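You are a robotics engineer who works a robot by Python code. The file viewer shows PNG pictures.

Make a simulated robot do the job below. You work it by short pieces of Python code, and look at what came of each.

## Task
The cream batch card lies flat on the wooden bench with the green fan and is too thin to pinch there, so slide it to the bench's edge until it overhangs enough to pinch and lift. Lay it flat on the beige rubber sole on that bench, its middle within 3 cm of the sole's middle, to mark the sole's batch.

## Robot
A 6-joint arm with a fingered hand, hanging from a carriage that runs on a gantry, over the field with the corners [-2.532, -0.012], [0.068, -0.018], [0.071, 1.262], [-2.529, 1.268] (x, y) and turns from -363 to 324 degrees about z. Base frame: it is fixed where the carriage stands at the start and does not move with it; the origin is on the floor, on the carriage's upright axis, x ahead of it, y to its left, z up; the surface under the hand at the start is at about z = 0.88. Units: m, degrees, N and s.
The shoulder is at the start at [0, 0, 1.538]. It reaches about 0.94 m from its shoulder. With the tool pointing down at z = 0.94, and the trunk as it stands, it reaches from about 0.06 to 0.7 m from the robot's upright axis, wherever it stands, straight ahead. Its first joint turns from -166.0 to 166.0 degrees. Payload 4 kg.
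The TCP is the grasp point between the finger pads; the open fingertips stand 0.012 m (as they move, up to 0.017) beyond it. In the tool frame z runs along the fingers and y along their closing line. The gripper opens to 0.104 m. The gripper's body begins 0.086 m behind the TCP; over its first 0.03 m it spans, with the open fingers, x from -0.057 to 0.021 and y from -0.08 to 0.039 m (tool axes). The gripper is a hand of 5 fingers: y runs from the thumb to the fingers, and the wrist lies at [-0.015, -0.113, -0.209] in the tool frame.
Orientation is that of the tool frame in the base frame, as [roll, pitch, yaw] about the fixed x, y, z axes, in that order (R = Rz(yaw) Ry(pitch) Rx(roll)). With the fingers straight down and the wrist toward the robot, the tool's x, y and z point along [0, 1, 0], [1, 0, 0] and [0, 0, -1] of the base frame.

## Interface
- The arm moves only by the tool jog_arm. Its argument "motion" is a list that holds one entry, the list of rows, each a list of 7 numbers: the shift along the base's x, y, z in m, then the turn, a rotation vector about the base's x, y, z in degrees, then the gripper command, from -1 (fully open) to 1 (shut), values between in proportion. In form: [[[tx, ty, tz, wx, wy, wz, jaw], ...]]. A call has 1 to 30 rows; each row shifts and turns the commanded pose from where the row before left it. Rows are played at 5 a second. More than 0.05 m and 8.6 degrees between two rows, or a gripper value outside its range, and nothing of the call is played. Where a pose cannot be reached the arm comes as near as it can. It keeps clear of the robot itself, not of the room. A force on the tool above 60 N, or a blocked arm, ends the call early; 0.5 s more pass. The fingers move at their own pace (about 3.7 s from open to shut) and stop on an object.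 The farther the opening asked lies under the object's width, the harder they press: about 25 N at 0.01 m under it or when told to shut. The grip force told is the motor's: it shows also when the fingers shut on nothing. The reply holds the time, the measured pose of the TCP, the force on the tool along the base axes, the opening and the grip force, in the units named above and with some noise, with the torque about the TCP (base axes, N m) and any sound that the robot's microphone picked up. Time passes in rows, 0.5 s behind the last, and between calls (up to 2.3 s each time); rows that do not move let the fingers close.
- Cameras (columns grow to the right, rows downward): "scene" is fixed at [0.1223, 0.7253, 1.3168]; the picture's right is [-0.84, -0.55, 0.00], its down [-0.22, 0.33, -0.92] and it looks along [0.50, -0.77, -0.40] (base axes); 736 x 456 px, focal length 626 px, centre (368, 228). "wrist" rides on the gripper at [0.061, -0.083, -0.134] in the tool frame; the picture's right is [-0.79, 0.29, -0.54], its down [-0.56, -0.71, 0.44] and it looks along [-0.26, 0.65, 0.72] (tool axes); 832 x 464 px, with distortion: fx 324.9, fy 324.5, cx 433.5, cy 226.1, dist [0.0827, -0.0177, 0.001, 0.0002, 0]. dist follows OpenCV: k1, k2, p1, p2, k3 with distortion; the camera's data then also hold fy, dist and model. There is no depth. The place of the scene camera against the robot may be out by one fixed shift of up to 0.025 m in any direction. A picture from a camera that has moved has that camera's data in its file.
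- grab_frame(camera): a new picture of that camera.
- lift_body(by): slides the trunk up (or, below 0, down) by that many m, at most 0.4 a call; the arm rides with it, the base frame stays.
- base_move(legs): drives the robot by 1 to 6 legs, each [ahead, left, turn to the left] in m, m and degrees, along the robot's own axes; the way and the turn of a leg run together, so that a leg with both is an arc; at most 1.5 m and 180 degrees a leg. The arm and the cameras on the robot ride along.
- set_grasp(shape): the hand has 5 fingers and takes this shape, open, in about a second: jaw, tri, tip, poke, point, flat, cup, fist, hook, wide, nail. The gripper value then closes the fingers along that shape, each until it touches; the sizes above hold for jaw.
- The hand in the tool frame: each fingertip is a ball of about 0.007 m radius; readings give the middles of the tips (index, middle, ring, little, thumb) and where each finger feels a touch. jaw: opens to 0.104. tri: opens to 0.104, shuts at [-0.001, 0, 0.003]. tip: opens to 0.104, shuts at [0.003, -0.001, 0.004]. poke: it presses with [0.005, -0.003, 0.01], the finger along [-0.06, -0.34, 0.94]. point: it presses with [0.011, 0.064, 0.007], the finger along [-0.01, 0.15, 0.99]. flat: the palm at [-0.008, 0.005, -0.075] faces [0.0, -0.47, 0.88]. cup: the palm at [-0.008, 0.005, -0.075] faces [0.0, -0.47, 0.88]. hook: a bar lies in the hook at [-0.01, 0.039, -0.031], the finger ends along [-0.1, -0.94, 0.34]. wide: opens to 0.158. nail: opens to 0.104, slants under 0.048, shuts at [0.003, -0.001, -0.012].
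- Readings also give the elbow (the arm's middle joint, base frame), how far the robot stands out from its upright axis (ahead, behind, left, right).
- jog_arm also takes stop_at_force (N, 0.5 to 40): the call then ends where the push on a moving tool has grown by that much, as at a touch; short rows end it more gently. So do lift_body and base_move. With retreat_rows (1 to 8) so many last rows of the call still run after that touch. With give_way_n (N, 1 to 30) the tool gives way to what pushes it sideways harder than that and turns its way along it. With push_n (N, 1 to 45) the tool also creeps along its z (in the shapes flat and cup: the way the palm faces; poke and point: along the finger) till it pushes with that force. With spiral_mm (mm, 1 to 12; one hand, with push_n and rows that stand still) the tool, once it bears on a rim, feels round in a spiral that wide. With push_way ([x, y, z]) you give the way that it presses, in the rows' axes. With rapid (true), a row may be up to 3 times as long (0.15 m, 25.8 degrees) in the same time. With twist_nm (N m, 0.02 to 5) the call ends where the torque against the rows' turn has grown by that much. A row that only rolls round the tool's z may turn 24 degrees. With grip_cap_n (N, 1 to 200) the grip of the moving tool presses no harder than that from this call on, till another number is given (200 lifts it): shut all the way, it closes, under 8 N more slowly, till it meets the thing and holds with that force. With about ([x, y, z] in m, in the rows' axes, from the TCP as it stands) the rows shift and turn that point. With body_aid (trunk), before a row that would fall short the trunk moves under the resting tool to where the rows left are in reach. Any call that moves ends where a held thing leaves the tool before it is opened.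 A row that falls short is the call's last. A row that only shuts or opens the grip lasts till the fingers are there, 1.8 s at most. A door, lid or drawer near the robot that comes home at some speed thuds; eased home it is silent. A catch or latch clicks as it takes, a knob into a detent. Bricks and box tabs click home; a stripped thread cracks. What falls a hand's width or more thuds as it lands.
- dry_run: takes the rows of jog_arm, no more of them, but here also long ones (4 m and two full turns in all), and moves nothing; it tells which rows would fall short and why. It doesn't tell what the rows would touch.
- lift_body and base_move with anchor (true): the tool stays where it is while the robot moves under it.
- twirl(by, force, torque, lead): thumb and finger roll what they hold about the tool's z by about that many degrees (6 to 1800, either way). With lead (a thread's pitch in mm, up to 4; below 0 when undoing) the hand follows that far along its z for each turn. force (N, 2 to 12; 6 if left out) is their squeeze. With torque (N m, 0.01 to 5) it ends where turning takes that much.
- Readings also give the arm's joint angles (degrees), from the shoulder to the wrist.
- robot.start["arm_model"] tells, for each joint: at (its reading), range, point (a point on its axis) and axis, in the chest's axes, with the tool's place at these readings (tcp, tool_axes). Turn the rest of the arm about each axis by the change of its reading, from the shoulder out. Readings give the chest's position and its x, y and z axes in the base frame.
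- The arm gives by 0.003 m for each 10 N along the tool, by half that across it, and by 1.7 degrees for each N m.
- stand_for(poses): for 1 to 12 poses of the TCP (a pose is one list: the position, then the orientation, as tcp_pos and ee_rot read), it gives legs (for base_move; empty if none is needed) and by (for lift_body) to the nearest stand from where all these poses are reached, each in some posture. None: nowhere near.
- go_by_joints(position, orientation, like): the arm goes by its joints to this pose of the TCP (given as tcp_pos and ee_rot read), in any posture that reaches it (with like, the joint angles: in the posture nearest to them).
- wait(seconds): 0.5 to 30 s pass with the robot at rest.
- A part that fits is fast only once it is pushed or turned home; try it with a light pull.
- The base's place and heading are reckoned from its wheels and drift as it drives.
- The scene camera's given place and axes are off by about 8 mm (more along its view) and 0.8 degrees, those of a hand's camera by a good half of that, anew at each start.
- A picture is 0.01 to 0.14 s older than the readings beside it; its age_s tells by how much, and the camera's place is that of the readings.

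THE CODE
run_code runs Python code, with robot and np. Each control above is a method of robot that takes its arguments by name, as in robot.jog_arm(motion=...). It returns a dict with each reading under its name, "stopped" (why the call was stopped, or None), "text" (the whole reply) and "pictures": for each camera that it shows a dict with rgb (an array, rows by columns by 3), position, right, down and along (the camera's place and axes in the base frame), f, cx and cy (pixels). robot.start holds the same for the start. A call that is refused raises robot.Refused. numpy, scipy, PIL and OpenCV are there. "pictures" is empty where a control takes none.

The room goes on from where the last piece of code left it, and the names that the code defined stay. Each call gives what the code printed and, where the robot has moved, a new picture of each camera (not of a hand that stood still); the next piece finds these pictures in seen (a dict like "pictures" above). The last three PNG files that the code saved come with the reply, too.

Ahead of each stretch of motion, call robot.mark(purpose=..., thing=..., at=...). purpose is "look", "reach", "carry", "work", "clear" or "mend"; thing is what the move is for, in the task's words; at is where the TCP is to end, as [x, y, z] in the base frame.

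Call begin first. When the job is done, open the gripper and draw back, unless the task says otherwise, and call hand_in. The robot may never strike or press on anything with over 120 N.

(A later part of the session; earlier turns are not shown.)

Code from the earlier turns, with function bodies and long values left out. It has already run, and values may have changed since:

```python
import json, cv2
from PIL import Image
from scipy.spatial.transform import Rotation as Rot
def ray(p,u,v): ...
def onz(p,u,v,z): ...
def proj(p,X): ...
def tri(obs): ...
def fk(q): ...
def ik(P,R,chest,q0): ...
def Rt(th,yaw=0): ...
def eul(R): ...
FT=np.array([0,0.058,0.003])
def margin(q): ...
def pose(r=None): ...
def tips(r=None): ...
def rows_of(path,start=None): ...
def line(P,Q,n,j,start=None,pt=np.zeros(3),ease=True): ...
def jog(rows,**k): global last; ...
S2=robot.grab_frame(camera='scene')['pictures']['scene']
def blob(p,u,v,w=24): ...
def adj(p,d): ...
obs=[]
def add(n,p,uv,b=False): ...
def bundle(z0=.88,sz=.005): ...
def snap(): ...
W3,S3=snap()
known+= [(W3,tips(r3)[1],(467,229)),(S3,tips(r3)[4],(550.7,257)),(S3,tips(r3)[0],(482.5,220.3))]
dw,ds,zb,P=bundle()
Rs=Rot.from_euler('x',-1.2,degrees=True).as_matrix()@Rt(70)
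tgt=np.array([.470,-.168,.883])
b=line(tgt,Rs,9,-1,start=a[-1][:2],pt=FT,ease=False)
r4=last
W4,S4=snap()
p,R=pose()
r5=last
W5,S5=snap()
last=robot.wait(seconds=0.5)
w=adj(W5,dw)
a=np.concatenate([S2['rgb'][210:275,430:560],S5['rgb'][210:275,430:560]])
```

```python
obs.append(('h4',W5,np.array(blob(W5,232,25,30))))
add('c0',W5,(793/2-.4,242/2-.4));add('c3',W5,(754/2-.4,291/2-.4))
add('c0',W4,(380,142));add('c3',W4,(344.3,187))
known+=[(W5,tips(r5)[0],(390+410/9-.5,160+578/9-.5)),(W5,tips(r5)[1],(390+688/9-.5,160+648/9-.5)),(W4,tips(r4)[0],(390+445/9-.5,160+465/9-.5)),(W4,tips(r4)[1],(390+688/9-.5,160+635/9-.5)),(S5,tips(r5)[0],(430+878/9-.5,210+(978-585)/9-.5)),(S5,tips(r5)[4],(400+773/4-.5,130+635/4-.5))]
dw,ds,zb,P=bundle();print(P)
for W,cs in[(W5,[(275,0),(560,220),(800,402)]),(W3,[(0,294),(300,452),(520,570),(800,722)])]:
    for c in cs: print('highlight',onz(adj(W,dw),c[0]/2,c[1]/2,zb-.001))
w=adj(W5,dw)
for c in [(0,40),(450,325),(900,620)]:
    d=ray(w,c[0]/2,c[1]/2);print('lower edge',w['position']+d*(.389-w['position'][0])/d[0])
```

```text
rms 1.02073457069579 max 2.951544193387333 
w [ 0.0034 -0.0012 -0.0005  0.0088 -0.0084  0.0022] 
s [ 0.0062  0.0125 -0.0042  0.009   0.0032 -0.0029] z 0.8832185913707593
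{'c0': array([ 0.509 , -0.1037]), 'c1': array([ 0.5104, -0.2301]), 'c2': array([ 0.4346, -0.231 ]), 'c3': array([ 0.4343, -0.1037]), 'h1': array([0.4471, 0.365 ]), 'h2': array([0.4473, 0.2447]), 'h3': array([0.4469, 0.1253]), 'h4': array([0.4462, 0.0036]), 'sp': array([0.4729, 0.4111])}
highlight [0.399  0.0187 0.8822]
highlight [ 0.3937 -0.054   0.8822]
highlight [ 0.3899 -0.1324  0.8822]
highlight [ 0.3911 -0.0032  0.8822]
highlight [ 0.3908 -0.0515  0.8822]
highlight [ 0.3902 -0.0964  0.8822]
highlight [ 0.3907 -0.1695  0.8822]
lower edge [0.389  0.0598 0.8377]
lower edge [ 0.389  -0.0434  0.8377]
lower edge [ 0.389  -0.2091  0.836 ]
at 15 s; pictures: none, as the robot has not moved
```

```python
p,R=pose()
robot.mark(purpose='mend',thing='cream batch card',at=[0.375,-0.165,0.86])
jog(rows_of(line(p+[.012,0.002,.014],Rt(82),4,-1)))
last=robot.set_grasp(shape='flat');print(last['text']);print(tips());r6=last
W6,S6=snap()
Image.fromarray(S6['rgb']).crop((400,130,700,340)).resize((1200,840),Image.BICUBIC).save('s.png')
```

```text
time: 16.3
tcp_pos: [0.3549, -0.1668, 0.8833]
ee_rot: [172.4, 0.4, 90.2]
contact_force: [-0.7, 0.1, -0.3]
moment: [0.02, -0.06, 0.0]
opening: 0.1038
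grip_force: 0.0
shape: jaw
fingertips: [[0.011, 0.0629, 0.0003], [-0.01, 0.0604, 0.0036], [-0.031, 0.0585, 0.0001], [-0.0545, 0.0549, -0.0179], [0.0001, -0.0606, 0.0016]]
touch: [-, [-0.0075, 0.0624, 0.0107], -, -, -]
joint angles: [41.9, 11.5, 0.0, 108.7, -78.6, -61.5, 44.1]
elbow: [-0.0144, -0.0728, 0.9748]
joints allow a turn about the tool's z of: [10.0, 0.0]
trunk travel left (down, up): [-0.288, 0.31]
robot x, y, heading: [-0.1026, -0.0, 0.1]
stands out: [0.53, 0.1, 0.1, 0.293]
chest position: [-0.1016, -0.0001, 1.3379]
chest axes: [[1.0, 0.0003, 0.0], [-0.0003, 1.0, -0.0001], [0.0, 0.0001, 1.0]]
time: 17.2
tcp_pos: [0.3549, -0.1667, 0.8835]
ee_rot: [172.5, 0.4, 90.2]
contact_force: [0.7, -0.4, 0.5]
moment: [-0.03, 0.0, 0.0]
opening: 0.0
grip_force: 0.0
shape: flat
fingertips: [[0.0142, 0.093, -0.0206], [-0.0102, 0.102, -0.0162], [-0.0356, 0.0951, -0.0213], [-0.0588, 0.073, -0.0327], [0.0459, 0.0537, -0.0457]]
joint angles: [41.8, 11.6, 0.0, 108.6, -78.8, -61.7, 44.4]
elbow: [-0.0144, -0.0728, 0.9748]
trunk travel left (down, up): [-0.288, 0.31]
robot x, y, heading: [-0.1029, -0.0, 0.1]
stands out: [0.566, 0.1, 0.1, 0.293]
chest position: [-0.1018, 0.0, 1.3381]
chest axes: [[1.0, 0.0, 0.0], [0.0, 1.0, 0.0], [0.0, 0.0, 1.0]]
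[[ 0.4444 -0.152   0.916 ]
 [ 0.4539 -0.1763  0.9129]
 [ 0.4465 -0.2017  0.9173]
 [ 0.4232 -0.225   0.9259]
 [ 0.402  -0.1203  0.9355]]
at 17 s; pictures: scene, wrist, s.png
```

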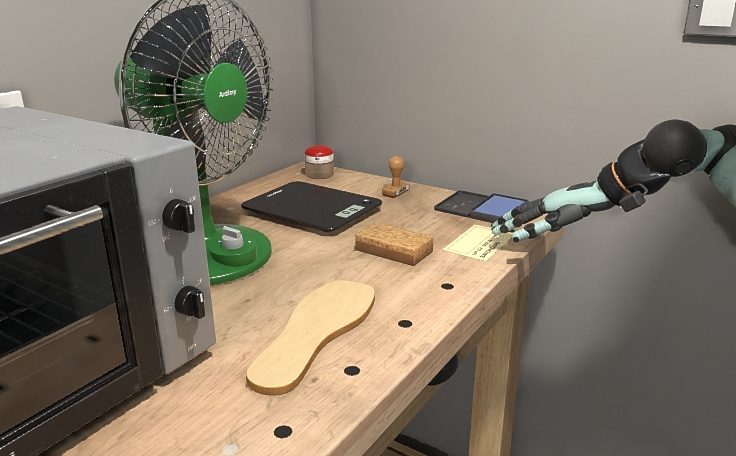

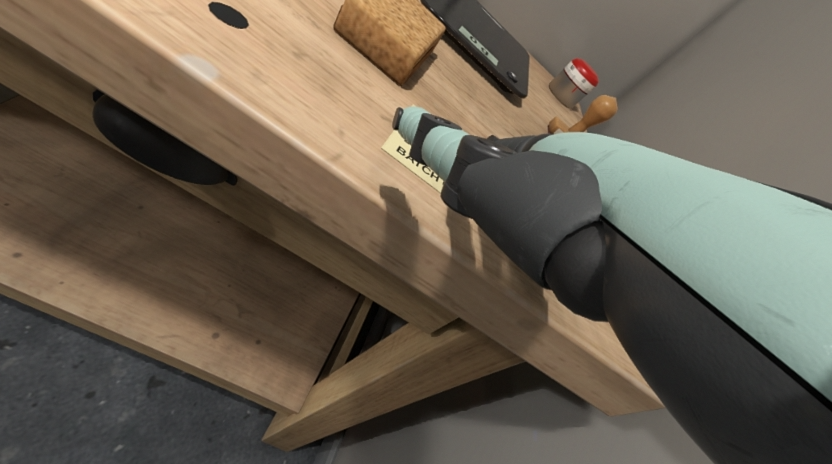

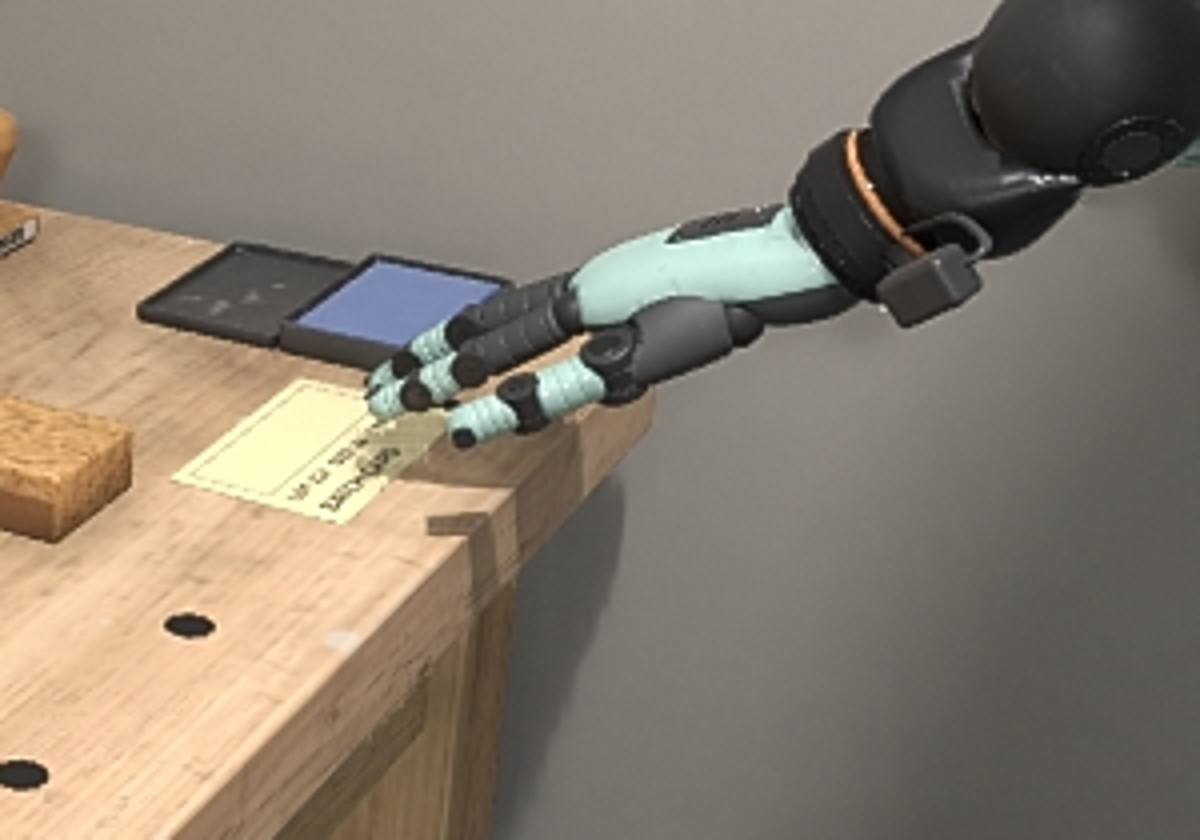

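```python
MT=np.array([-0.0102,0.102,-0.0162])
Rf=Rt(72);tgt=np.array([.489,-.172,.882])
robot.mark(purpose='reach',thing='cream batch card',at=list(map(float,tgt-Rf@MT)))
jog(rows_of(line([.489,-.172,.897],Rf,5,-1,pt=MT)));print(tips())
jog(rows_of(line(tgt,Rf,8,-1,pt=MT,ease=False)),stop_at_force=3);print(tips());r7=last
W7,S7=snap()
Image.fromarray(S7['rgb']).crop((400,130,700,340)).resize((1200,840),Image.BICUBIC).save('s.png')
```

```text
time: 18.9
tcp_pos: [0.3972, -0.1626, 0.849]
ee_rot: [162.2, -0.2, 89.7]
contact_force: [0.7, 0.3, 0.0]
moment: [-0.01, 0.03, 0.0]
opening: 0.0
grip_force: 0.1
shape: flat
fingertips: [[0.0146, 0.0939, -0.0209], [-0.0099, 0.1056, -0.0185], [-0.0361, 0.0971, -0.0247], [-0.0596, 0.0718, -0.0331], [0.0399, 0.056, -0.047]]
joint angles: [37.1, 4.8, 0.0, 101.3, -46.2, -47.2, 14.3]
elbow: [-0.0463, -0.0412, 0.9637]
joints allow a turn about the tool's z of: [70.0, -30.0]
trunk travel left (down, up): [-0.288, 0.31]
robot x, y, heading: [-0.1029, -0.0, 0.1]
stands out: [0.604, 0.099, 0.099, 0.24]
chest position: [-0.1017, -0.0001, 1.3381]
chest axes: [[1.0, 0.0, 0.0001], [0.0, 1.0, -0.0001], [-0.0001, 0.0001, 1.0]]
[[ 0.4803 -0.1486  0.8977]
 [ 0.492  -0.1732  0.8989]
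 [ 0.4819 -0.1993  0.9021]
 [ 0.4551 -0.2227  0.9023]
 [ 0.4364 -0.1231  0.911 ]]
time: 20.9
tcp_pos: [0.3968, -0.1626, 0.8376]
ee_rot: [161.9, -0.2, 90.1]
contact_force: [-0.2, -0.8, 1.6]
moment: [0.04, -0.09, 0.01]
opening: 0.0
grip_force: 0.2
shape: flat
fingertips: [[0.0148, 0.0938, -0.0221], [-0.0099, 0.1056, -0.0185], [-0.0361, 0.0971, -0.0247], [-0.0588, 0.0733, -0.0335], [0.0399, 0.056, -0.047]]
touch: [[0.0152, 0.0936, -0.0167], -, -, -, -]
joint angles: [37.1, 4.3, 0.0, 99.3, -44.8, -45.1, 11.8]
elbow: [-0.0479, -0.0383, 0.966]
joints allow a turn about the tool's z of: [80.0, -40.0]
trunk travel left (down, up): [-0.288, 0.31]
robot x, y, heading: [-0.1029, -0.0, 0.1]
stands out: [0.604, 0.099, 0.099, 0.237]
chest position: [-0.1017, 0.0, 1.3381]
chest axes: [[1.0, 0.0, 0.0001], [0.0, 1.0, 0.0], [-0.0001, 0.0, 1.0]]
[[ 0.4791 -0.1478  0.8878]
 [ 0.4914 -0.1725  0.888 ]
 [ 0.4815 -0.1987  0.8911]
 [ 0.4562 -0.2215  0.892 ]
 [ 0.4354 -0.1228  0.8998]]
at 21 s; pictures: scene, wrist, s.png
```

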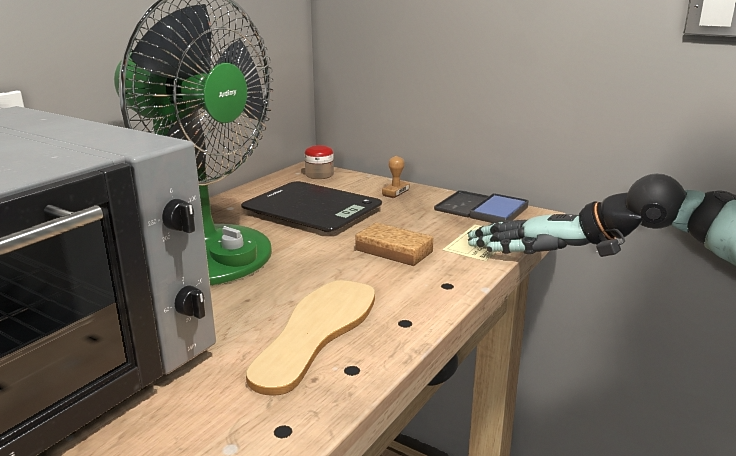

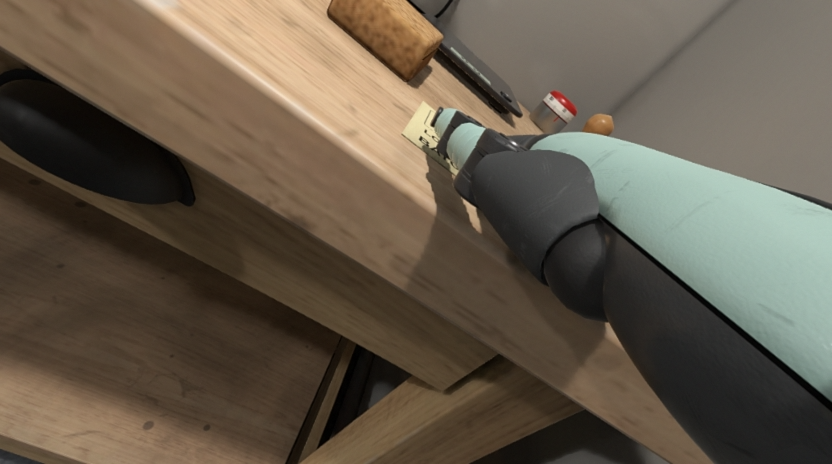

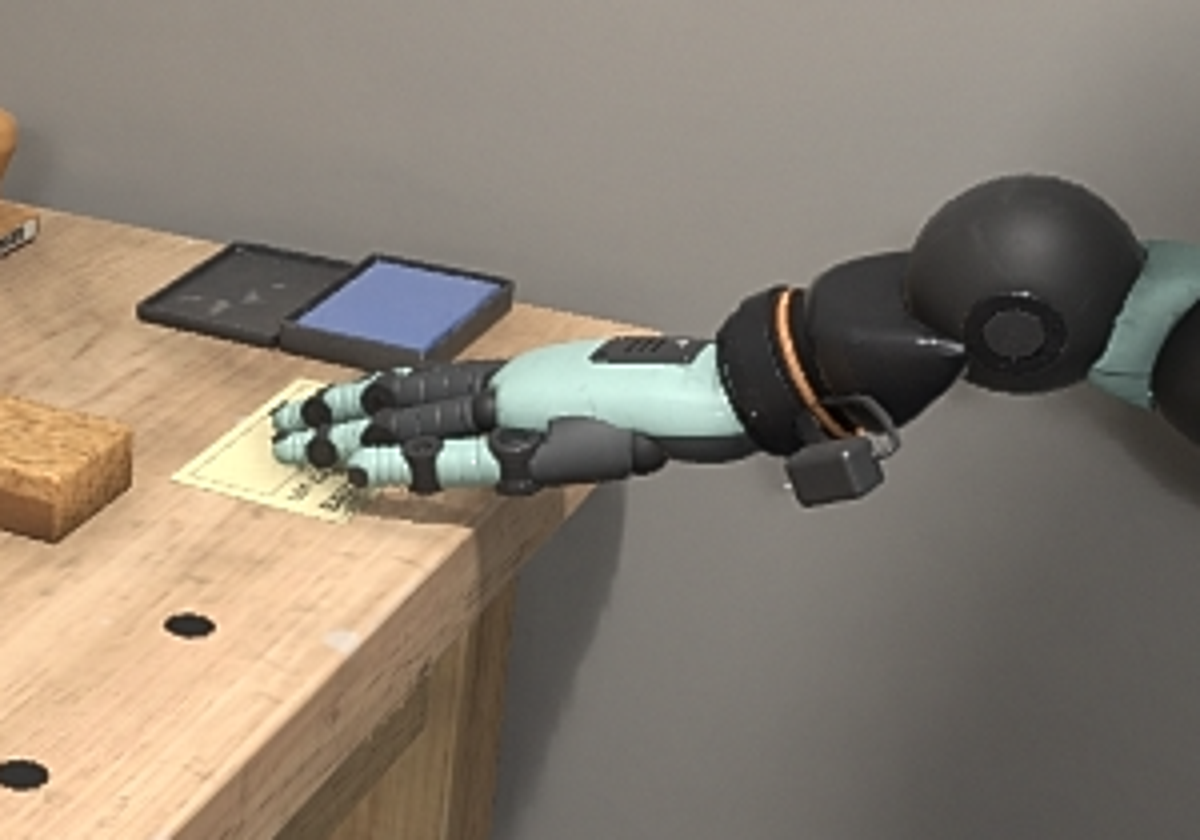

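```python
p,R=pose()
robot.mark(purpose='work',thing='cream batch card',at=list(map(float,p+[-.07,0,-.001])))
rows=[[0,0,-.0012,0,0,0,-1]]+[[-.005,0,0,0,0,0,-1]]*3
jog(rows);print(tips());r8=last
W8,S8=snap()
def cmp(A,B,box=(430,205,570,280),k=8):
    a=np.concatenate([X['rgb'][box[1]:box[3],box[0]:box[2]] for X in(A,B)]);Image.fromarray(a).resize((a.shape[1]*k,a.shape[0]*k),Image.BICUBIC).save('s.png')
cmp(S7,S8)
```

```text
time: 22.2
tcp_pos: [0.3817, -0.161, 0.8349]
ee_rot: [161.9, -0.1, 90.1]
contact_force: [-0.2, -0.1, 0.4]
moment: [0.0, -0.09, 0.03]
opening: 0.0961
grip_force: 0.1
shape: flat
fingertips: [[0.0148, 0.0956, -0.024], [-0.0101, 0.1064, -0.0197], [-0.0361, 0.0971, -0.0247], [-0.0588, 0.0733, -0.0335], [0.0399, 0.056, -0.047]]
touch: [-, [-0.0102, 0.1049, -0.0143], -, -, -]
joint angles: [38.8, 2.4, 0.0, 101.4, -47.0, -45.1, 12.4]
elbow: [-0.0599, -0.0353, 0.9634]
joints allow a turn about the tool's z of: [80.0, -30.0]
trunk travel left (down, up): [-0.288, 0.31]
robot x, y, heading: [-0.1029, -0.0, 0.1]
stands out: [0.588, 0.1, 0.1, 0.237]
chest position: [-0.1017, 0.0, 1.3381]
chest axes: [[1.0, 0.0, 0.0001], [0.0, 1.0, 0.0], [-0.0001, 0.0, 1.0]]
[[ 0.4651 -0.1461  0.8874]
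 [ 0.4767 -0.171   0.8867]
 [ 0.4664 -0.197   0.8885]
 [ 0.4411 -0.2198  0.8894]
 [ 0.4203 -0.1211  0.897 ]]
at 22 s; pictures: scene, wrist, s.png
```

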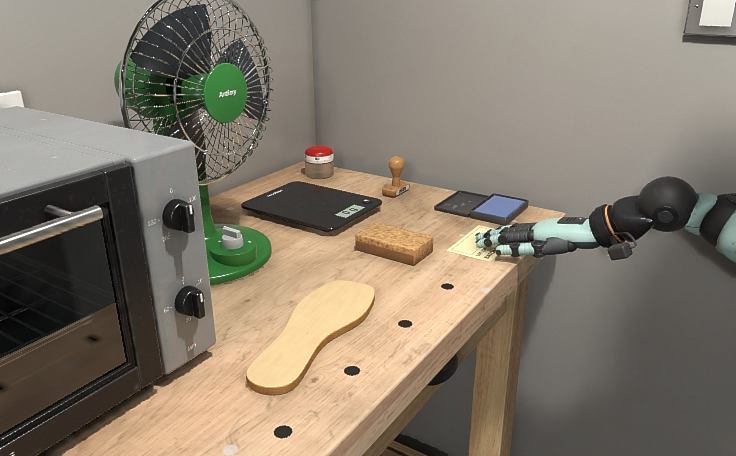

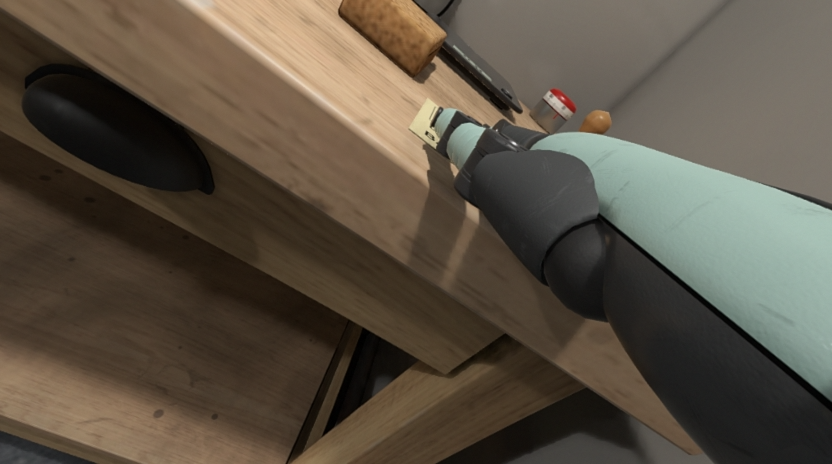

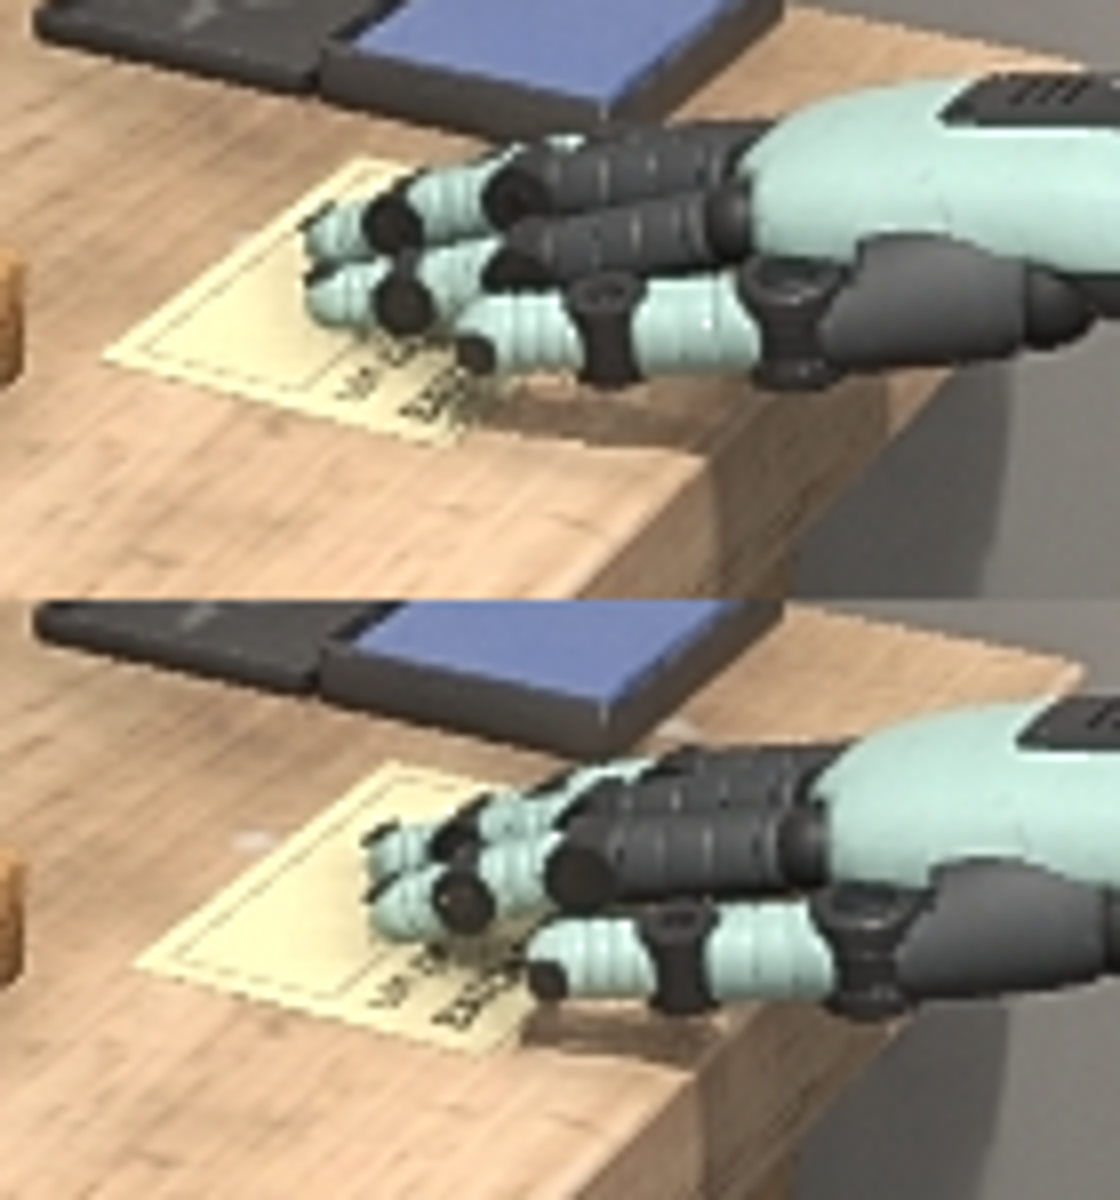

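```python
MT=np.array(last['fingertips'][1]);t0=tips()[1]
a=line(t0+[-.001,0,-.0025],Rt(75),2,-1,pt=MT,ease=False)
b=line(t0+[-.025,0,-.003],Rt(75),5,-1,start=a[-1][:2],pt=MT,ease=False)
jog(rows_of(a+b));print(tips());r9=last
W9,S9=snap();cmp(S8,S9)
def cardmask(S):
    a=S['rgb'].astype(int);m=((a[...,1]>205)&(a[...,0]-a[...,1]<14)&(a[...,1]-a[...,2]>30)).astype(np.uint8)
    n,l,st,c=cv2.connectedComponentsWithStats(m);return l==1+np.argmax(st[1:,4])
def cardpts(S,z=None):
    v,u=np.nonzero(cardmask(S));q=adj(S,ds);return np.array([onz(q,a,b,z or zb) for a,b in zip(u,v)])
for S in(S2,S8,S9):
    X=cardpts(S);print(X.min(0),X.max(0))
```

```text
time: 24.2
tcp_pos: [0.3548, -0.1615, 0.8387]
ee_rot: [164.7, 0.3, 90.2]
contact_force: [-0.8, 0.5, 1.8]
moment: [0.02, -0.18, -0.02]
opening: 0.0
grip_force: 0.0
shape: flat
fingertips: [[0.0148, 0.0964, -0.0252], [-0.0099, 0.1068, -0.0216], [-0.0355, 0.098, -0.0253], [-0.0594, 0.0731, -0.0332], [0.0399, 0.056, -0.047]]
touch: [[0.015, 0.0948, -0.0191], [-0.0094, 0.1056, -0.0159], -, -, -]
joint angles: [41.6, 0.9, 0.0, 105.5, -53.0, -48.9, 16.2]
elbow: [-0.0706, -0.0299, 0.961]
joints allow a turn about the tool's z of: [70.0, -20.0]
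trunk travel left (down, up): [-0.288, 0.31]
robot x, y, heading: [-0.1029, -0.0, 0.1]
stands out: [0.565, 0.1, 0.1, 0.245]
chest position: [-0.1017, 0.0, 1.3381]
chest axes: [[1.0, 0.0, 0.0], [0.0, 1.0, 0.0], [0.0, 0.0, 1.0]]
[[ 0.4411 -0.1461  0.8884]
 [ 0.4521 -0.1708  0.8878]
 [ 0.4428 -0.1964  0.8891]
 [ 0.4168 -0.2204  0.8903]
 [ 0.3963 -0.1211  0.8986]]
[ 0.4345 -0.2302  0.8832] [ 0.5091 -0.1028  0.8832]
[ 0.4448 -0.2293  0.8832] [ 0.502  -0.1033  0.8832]
[ 0.4172 -0.2306  0.8832] [ 0.4904 -0.1033  0.8832]
at 24 s; pictures: scene, wrist, s.png
```

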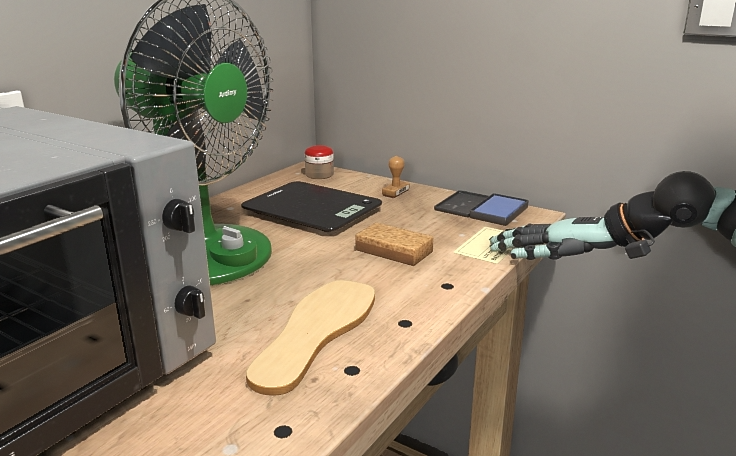

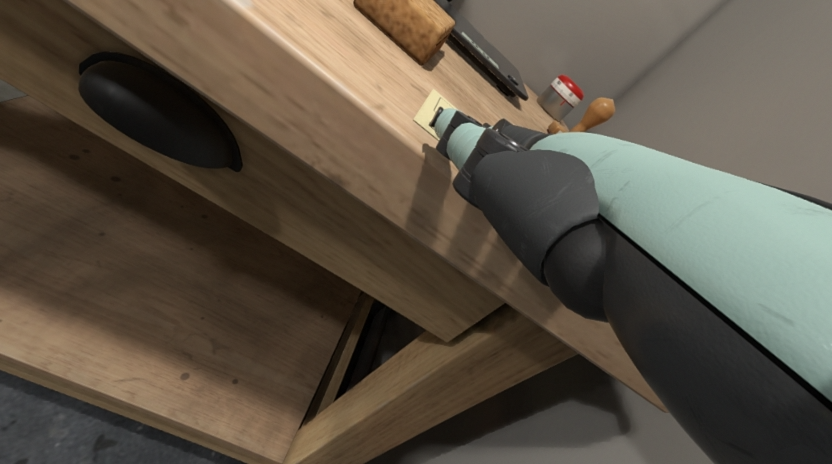

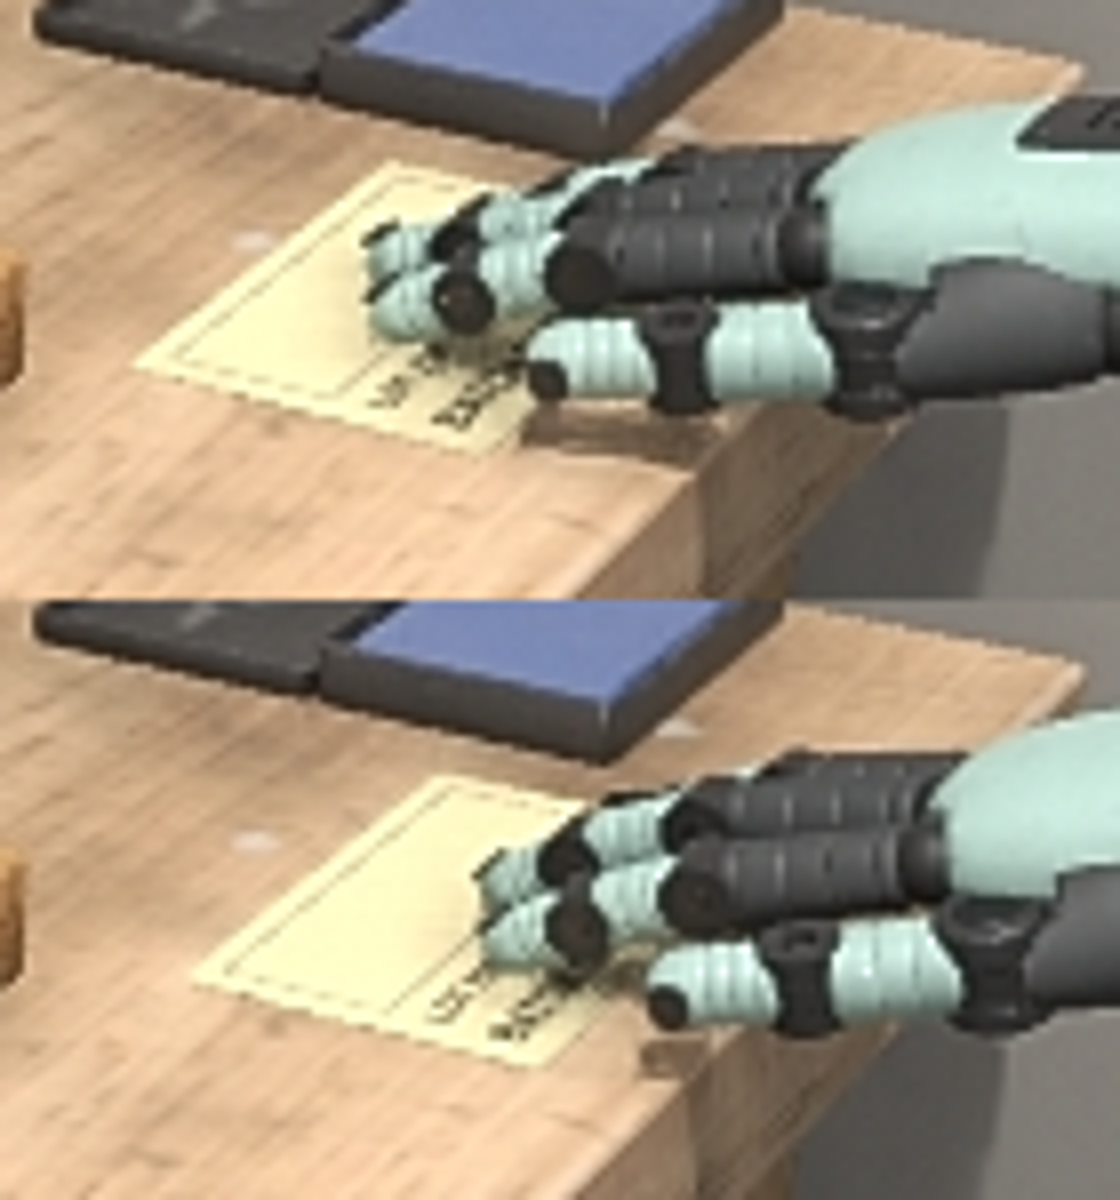

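```python
MT=np.array(last['fingertips'][1]);t0=tips()[1]
a=line(t0+[0,0,-.004],Rt(78),2,-1,pt=MT,ease=False)
b=line(t0+[-.024,0,-.004],Rt(78),5,-1,start=a[-1][:2],pt=MT,ease=False)
jog(rows_of(a+b));print(tips());r10=last
W10,S10=snap();cmp(S9,S10)
X=cardpts(S10);print(X.min(0),X.max(0))
```

```text
time: 26.1
tcp_pos: [0.3295, -0.1606, 0.8413]
ee_rot: [167.4, 0.1, 90.0]
contact_force: [1.7, -0.3, 4.7]
moment: [-0.04, -0.42, 0.07]
opening: 0.0959
grip_force: 0.2
shape: flat
fingertips: [[0.0152, 0.096, -0.0252], [-0.0104, 0.1085, -0.0217], [-0.0351, 0.0981, -0.0239], [-0.0587, 0.0725, -0.0341], [0.0399, 0.056, -0.047]]
touch: [[0.0149, 0.0952, -0.0197], [-0.01, 0.1067, -0.016], [-0.0348, 0.0959, -0.0187], -, -]
joint angles: [44.7, 0.2, 0.0, 109.2, -61.1, -52.4, 22.5]
elbow: [-0.0708, -0.0255, 0.9626]
joints allow a turn about the tool's z of: [20.0, -20.0]
trunk travel left (down, up): [-0.288, 0.31]
robot x, y, heading: [-0.1029, -0.0, 0.1]
stands out: [0.542, 0.1, 0.1, 0.255]
chest position: [-0.1013, -0.0001, 1.3381]
chest axes: [[1.0, 0.0001, 0.0005], [-0.0001, 1.0, -0.0001], [-0.0005, 0.0001, 1.0]]
[[ 0.4177 -0.1453  0.8868]
 [ 0.4307 -0.1709  0.8862]
 [ 0.42   -0.1956  0.8861]
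 [ 0.3928 -0.2192  0.8905]
 [ 0.3739 -0.1206  0.8993]]
[ 0.412  -0.2311  0.8832] [ 0.486  -0.1038  0.8832]
at 26 s; pictures: scene, wrist, s.png
```

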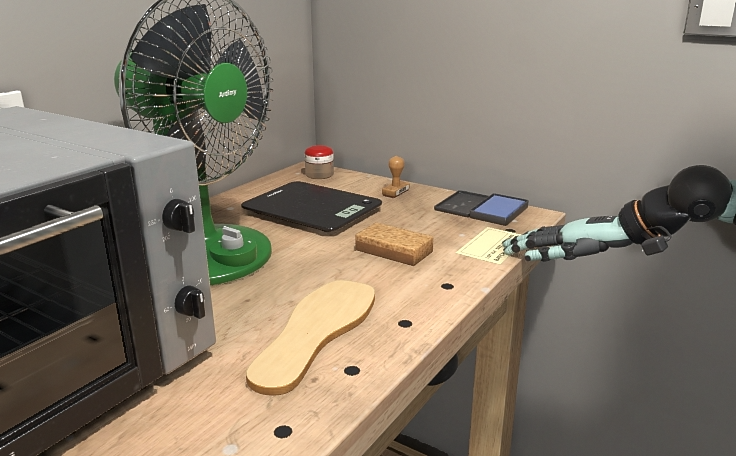

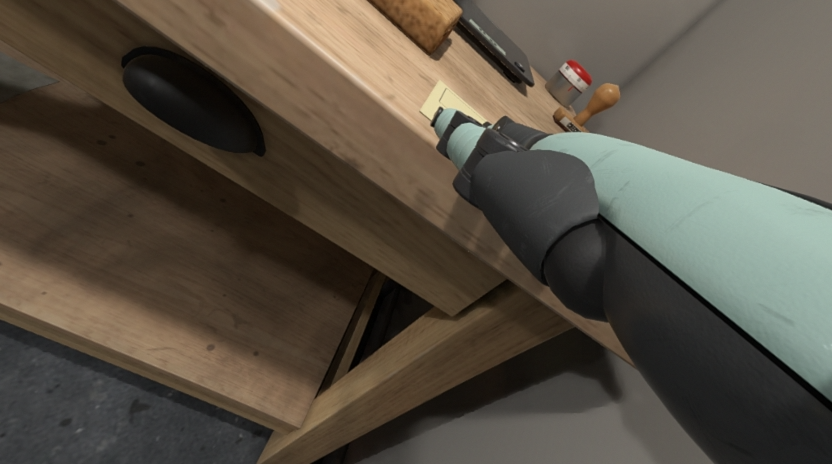

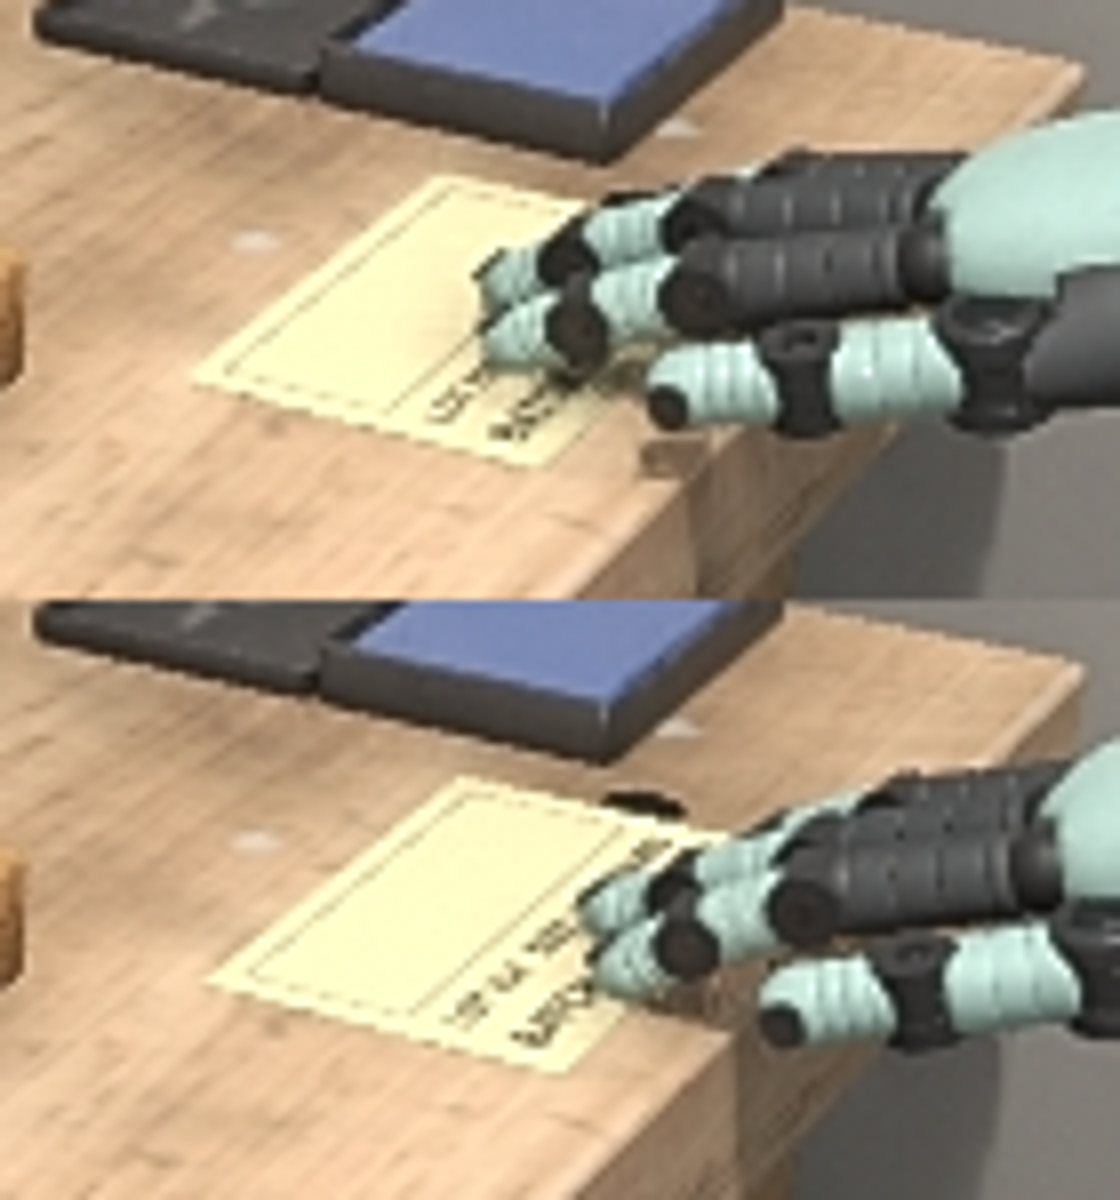

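```python
p,R=pose()
robot.mark(purpose='mend',thing='cream batch card',at=list(map(float,p+[.078,.003,0])))
rows=[[0,0,.007,0,0,0,-1],[.006,0,.007,0,0,0,-1],[.02,.001,.002,0,0,0,-1],[.026,.001,0,0,0,0,-1],[.02,.001,-.002,0,0,0,-1],[.006,0,-.005,0,0,0,-1],[0,0,-.005,0,0,0,-1],[0,0,-.0035,0,0,0,-1]]
jog(rows);print(tips());r11=last
W11,S11=snap();cmp(S10,S11)
X=cardpts(S11);print(X.min(0),X.max(0))
```

```text
time: 28.2
tcp_pos: [0.4057, -0.1581, 0.8407]
ee_rot: [167.3, -0.2, 89.7]
contact_force: [-1.3, -0.7, 4.2]
moment: [0.03, -0.45, 0.02]
opening: 0.0001
grip_force: 0.2
shape: flat
fingertips: [[0.0146, 0.0951, -0.0236], [-0.0101, 0.1067, -0.0207], [-0.0351, 0.0981, -0.0239], [-0.0587, 0.0726, -0.0326], [0.0399, 0.056, -0.047]]
touch: [[0.0153, 0.0942, -0.0181], [-0.0098, 0.1052, -0.0147], -, -, -]
joint angles: [34.4, 8.0, 0.0, 98.8, -46.0, -53.3, 16.0]
elbow: [-0.0275, -0.048, 0.9698]
joints allow a turn about the tool's z of: [70.0, -30.0]
trunk travel left (down, up): [-0.288, 0.31]
robot x, y, heading: [-0.1029, -0.0, 0.1]
stands out: [0.619, 0.098, 0.098, 0.241]
chest position: [-0.1017, -0.0001, 1.3381]
chest axes: [[1.0, 0.0, 0.0001], [0.0, 1.0, -0.0001], [-0.0001, 0.0001, 1.0]]
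[[ 0.4934 -0.1441  0.8847]
 [ 0.5052 -0.1689  0.8843]
 [ 0.496  -0.1938  0.8855]
 [ 0.469  -0.2173  0.8883]
 [ 0.4502 -0.1186  0.899 ]]
[ 0.4637 -0.1264  0.8832] [ 0.4967 -0.1054  0.8832]
at 28 s; pictures: scene, wrist, s.png
```

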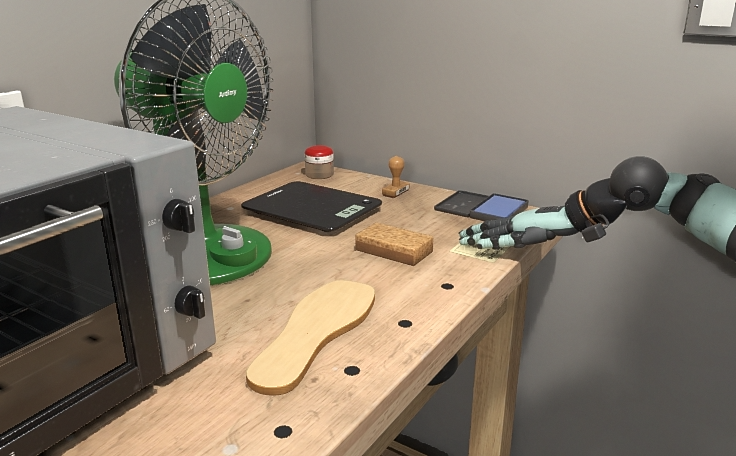

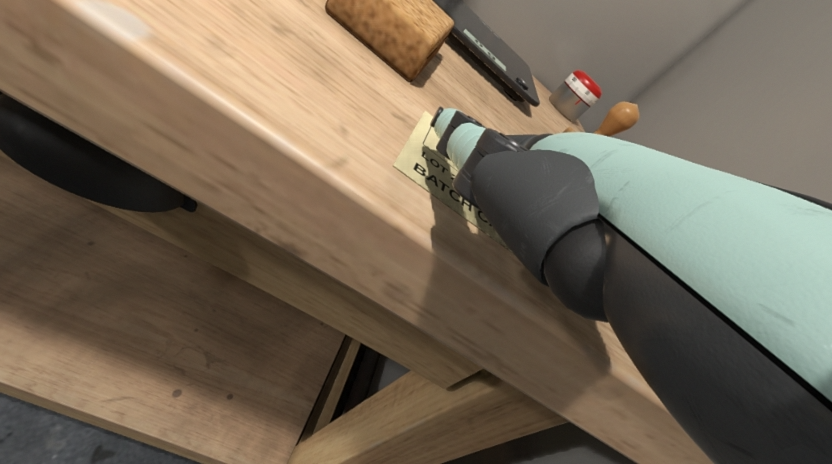

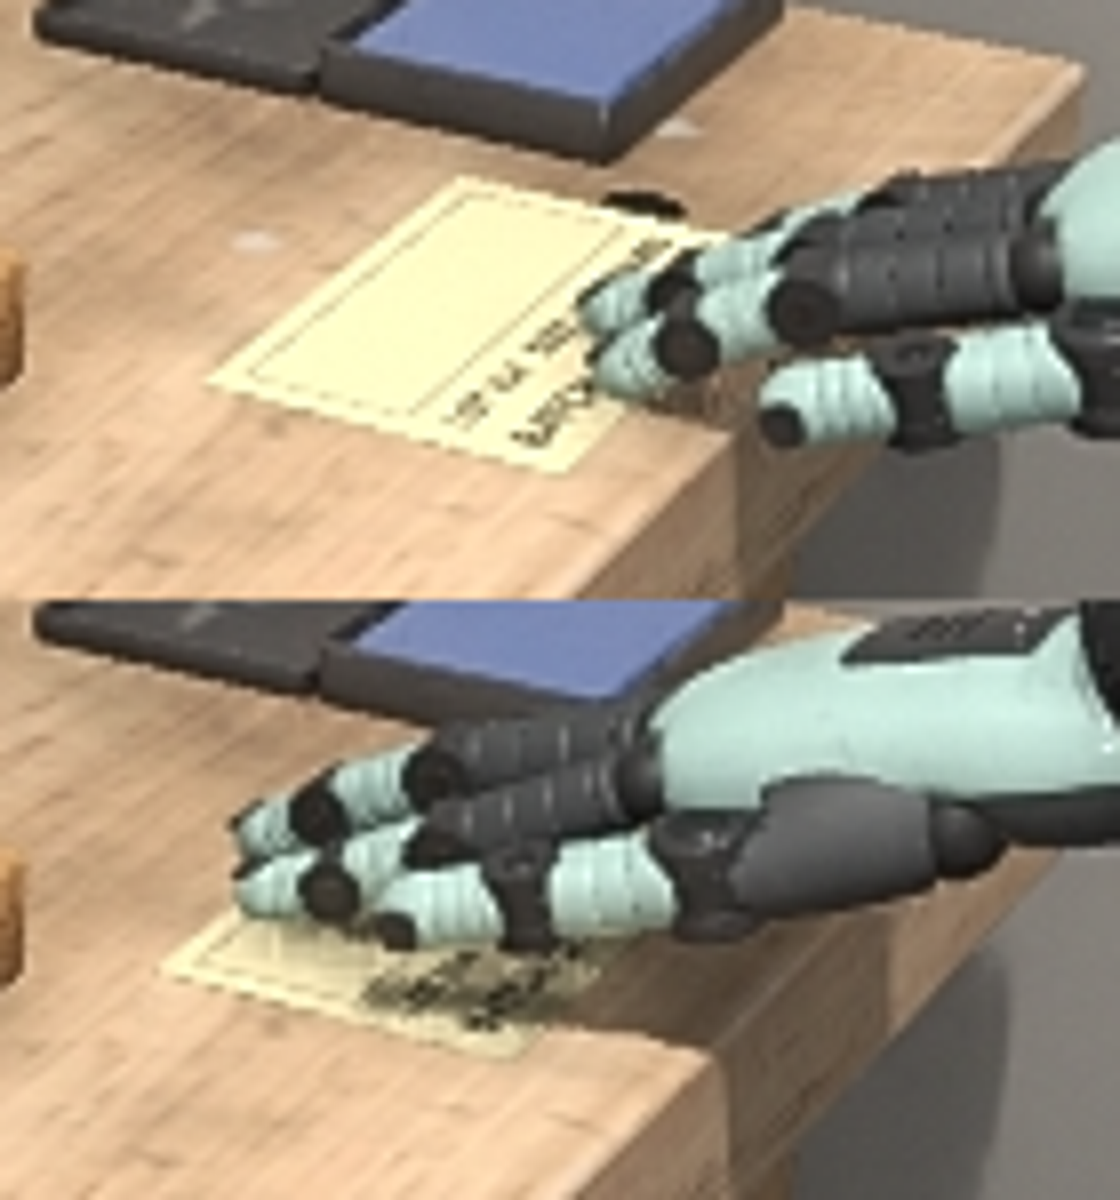

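```python
MT=np.array(last['fingertips'][1]);t0=tips()[1]
robot.mark(purpose='work',thing='cream batch card',at=[0.34,-0.158,0.85])
a=line(t0+[-.002,0,.0012],Rt(82),2,-1,pt=MT,ease=False)
b=line(t0+[-.028,0,.0012],Rt(82),6,-1,start=a[-1][:2],pt=MT,ease=False)
jog(rows_of(a+b));print(tips());r12=last
W12,S12=snap();cmp(S11,S12)
X=cardpts(S12);print(X.min(0),X.max(0))
```

```text
time: 30.3
tcp_pos: [0.3763, -0.1586, 0.8505]
ee_rot: [172.3, 0.2, 90.2]
contact_force: [0.1, -0.9, 4.1]
moment: [-0.08, -0.4, 0.01]
opening: 0.0958
grip_force: 0.2
shape: flat
fingertips: [[0.0159, 0.0965, -0.024], [-0.0101, 0.1072, -0.0201], [-0.0352, 0.0975, -0.0234], [-0.0583, 0.0732, -0.0346], [0.0399, 0.056, -0.047]]
touch: [-, [-0.0099, 0.1061, -0.0155], -, -, -]
joint angles: [37.4, 8.7, 0.0, 103.2, -59.1, -60.3, 26.7]
elbow: [-0.0268, -0.0566, 0.9723]
joints allow a turn about the tool's z of: [10.0, -20.0]
trunk travel left (down, up): [-0.288, 0.31]
robot x, y, heading: [-0.1029, -0.0, 0.1]
stands out: [0.591, 0.099, 0.099, 0.262]
chest position: [-0.1015, 0.0, 1.3381]
chest axes: [[1.0, 0.0, 0.0003], [0.0, 1.0, -0.0001], [-0.0003, 0.0001, 1.0]]
[[ 0.4687 -0.1422  0.8872]
 [ 0.4799 -0.1682  0.8848]
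 [ 0.4699 -0.1933  0.8869]
 [ 0.4444 -0.2165  0.8948]
 [ 0.4254 -0.1183  0.9044]]
[ 0.4412 -0.1372  0.8832] [ 0.4682 -0.1034  0.8832]
at 30 s; pictures: scene, wrist, s.png
```

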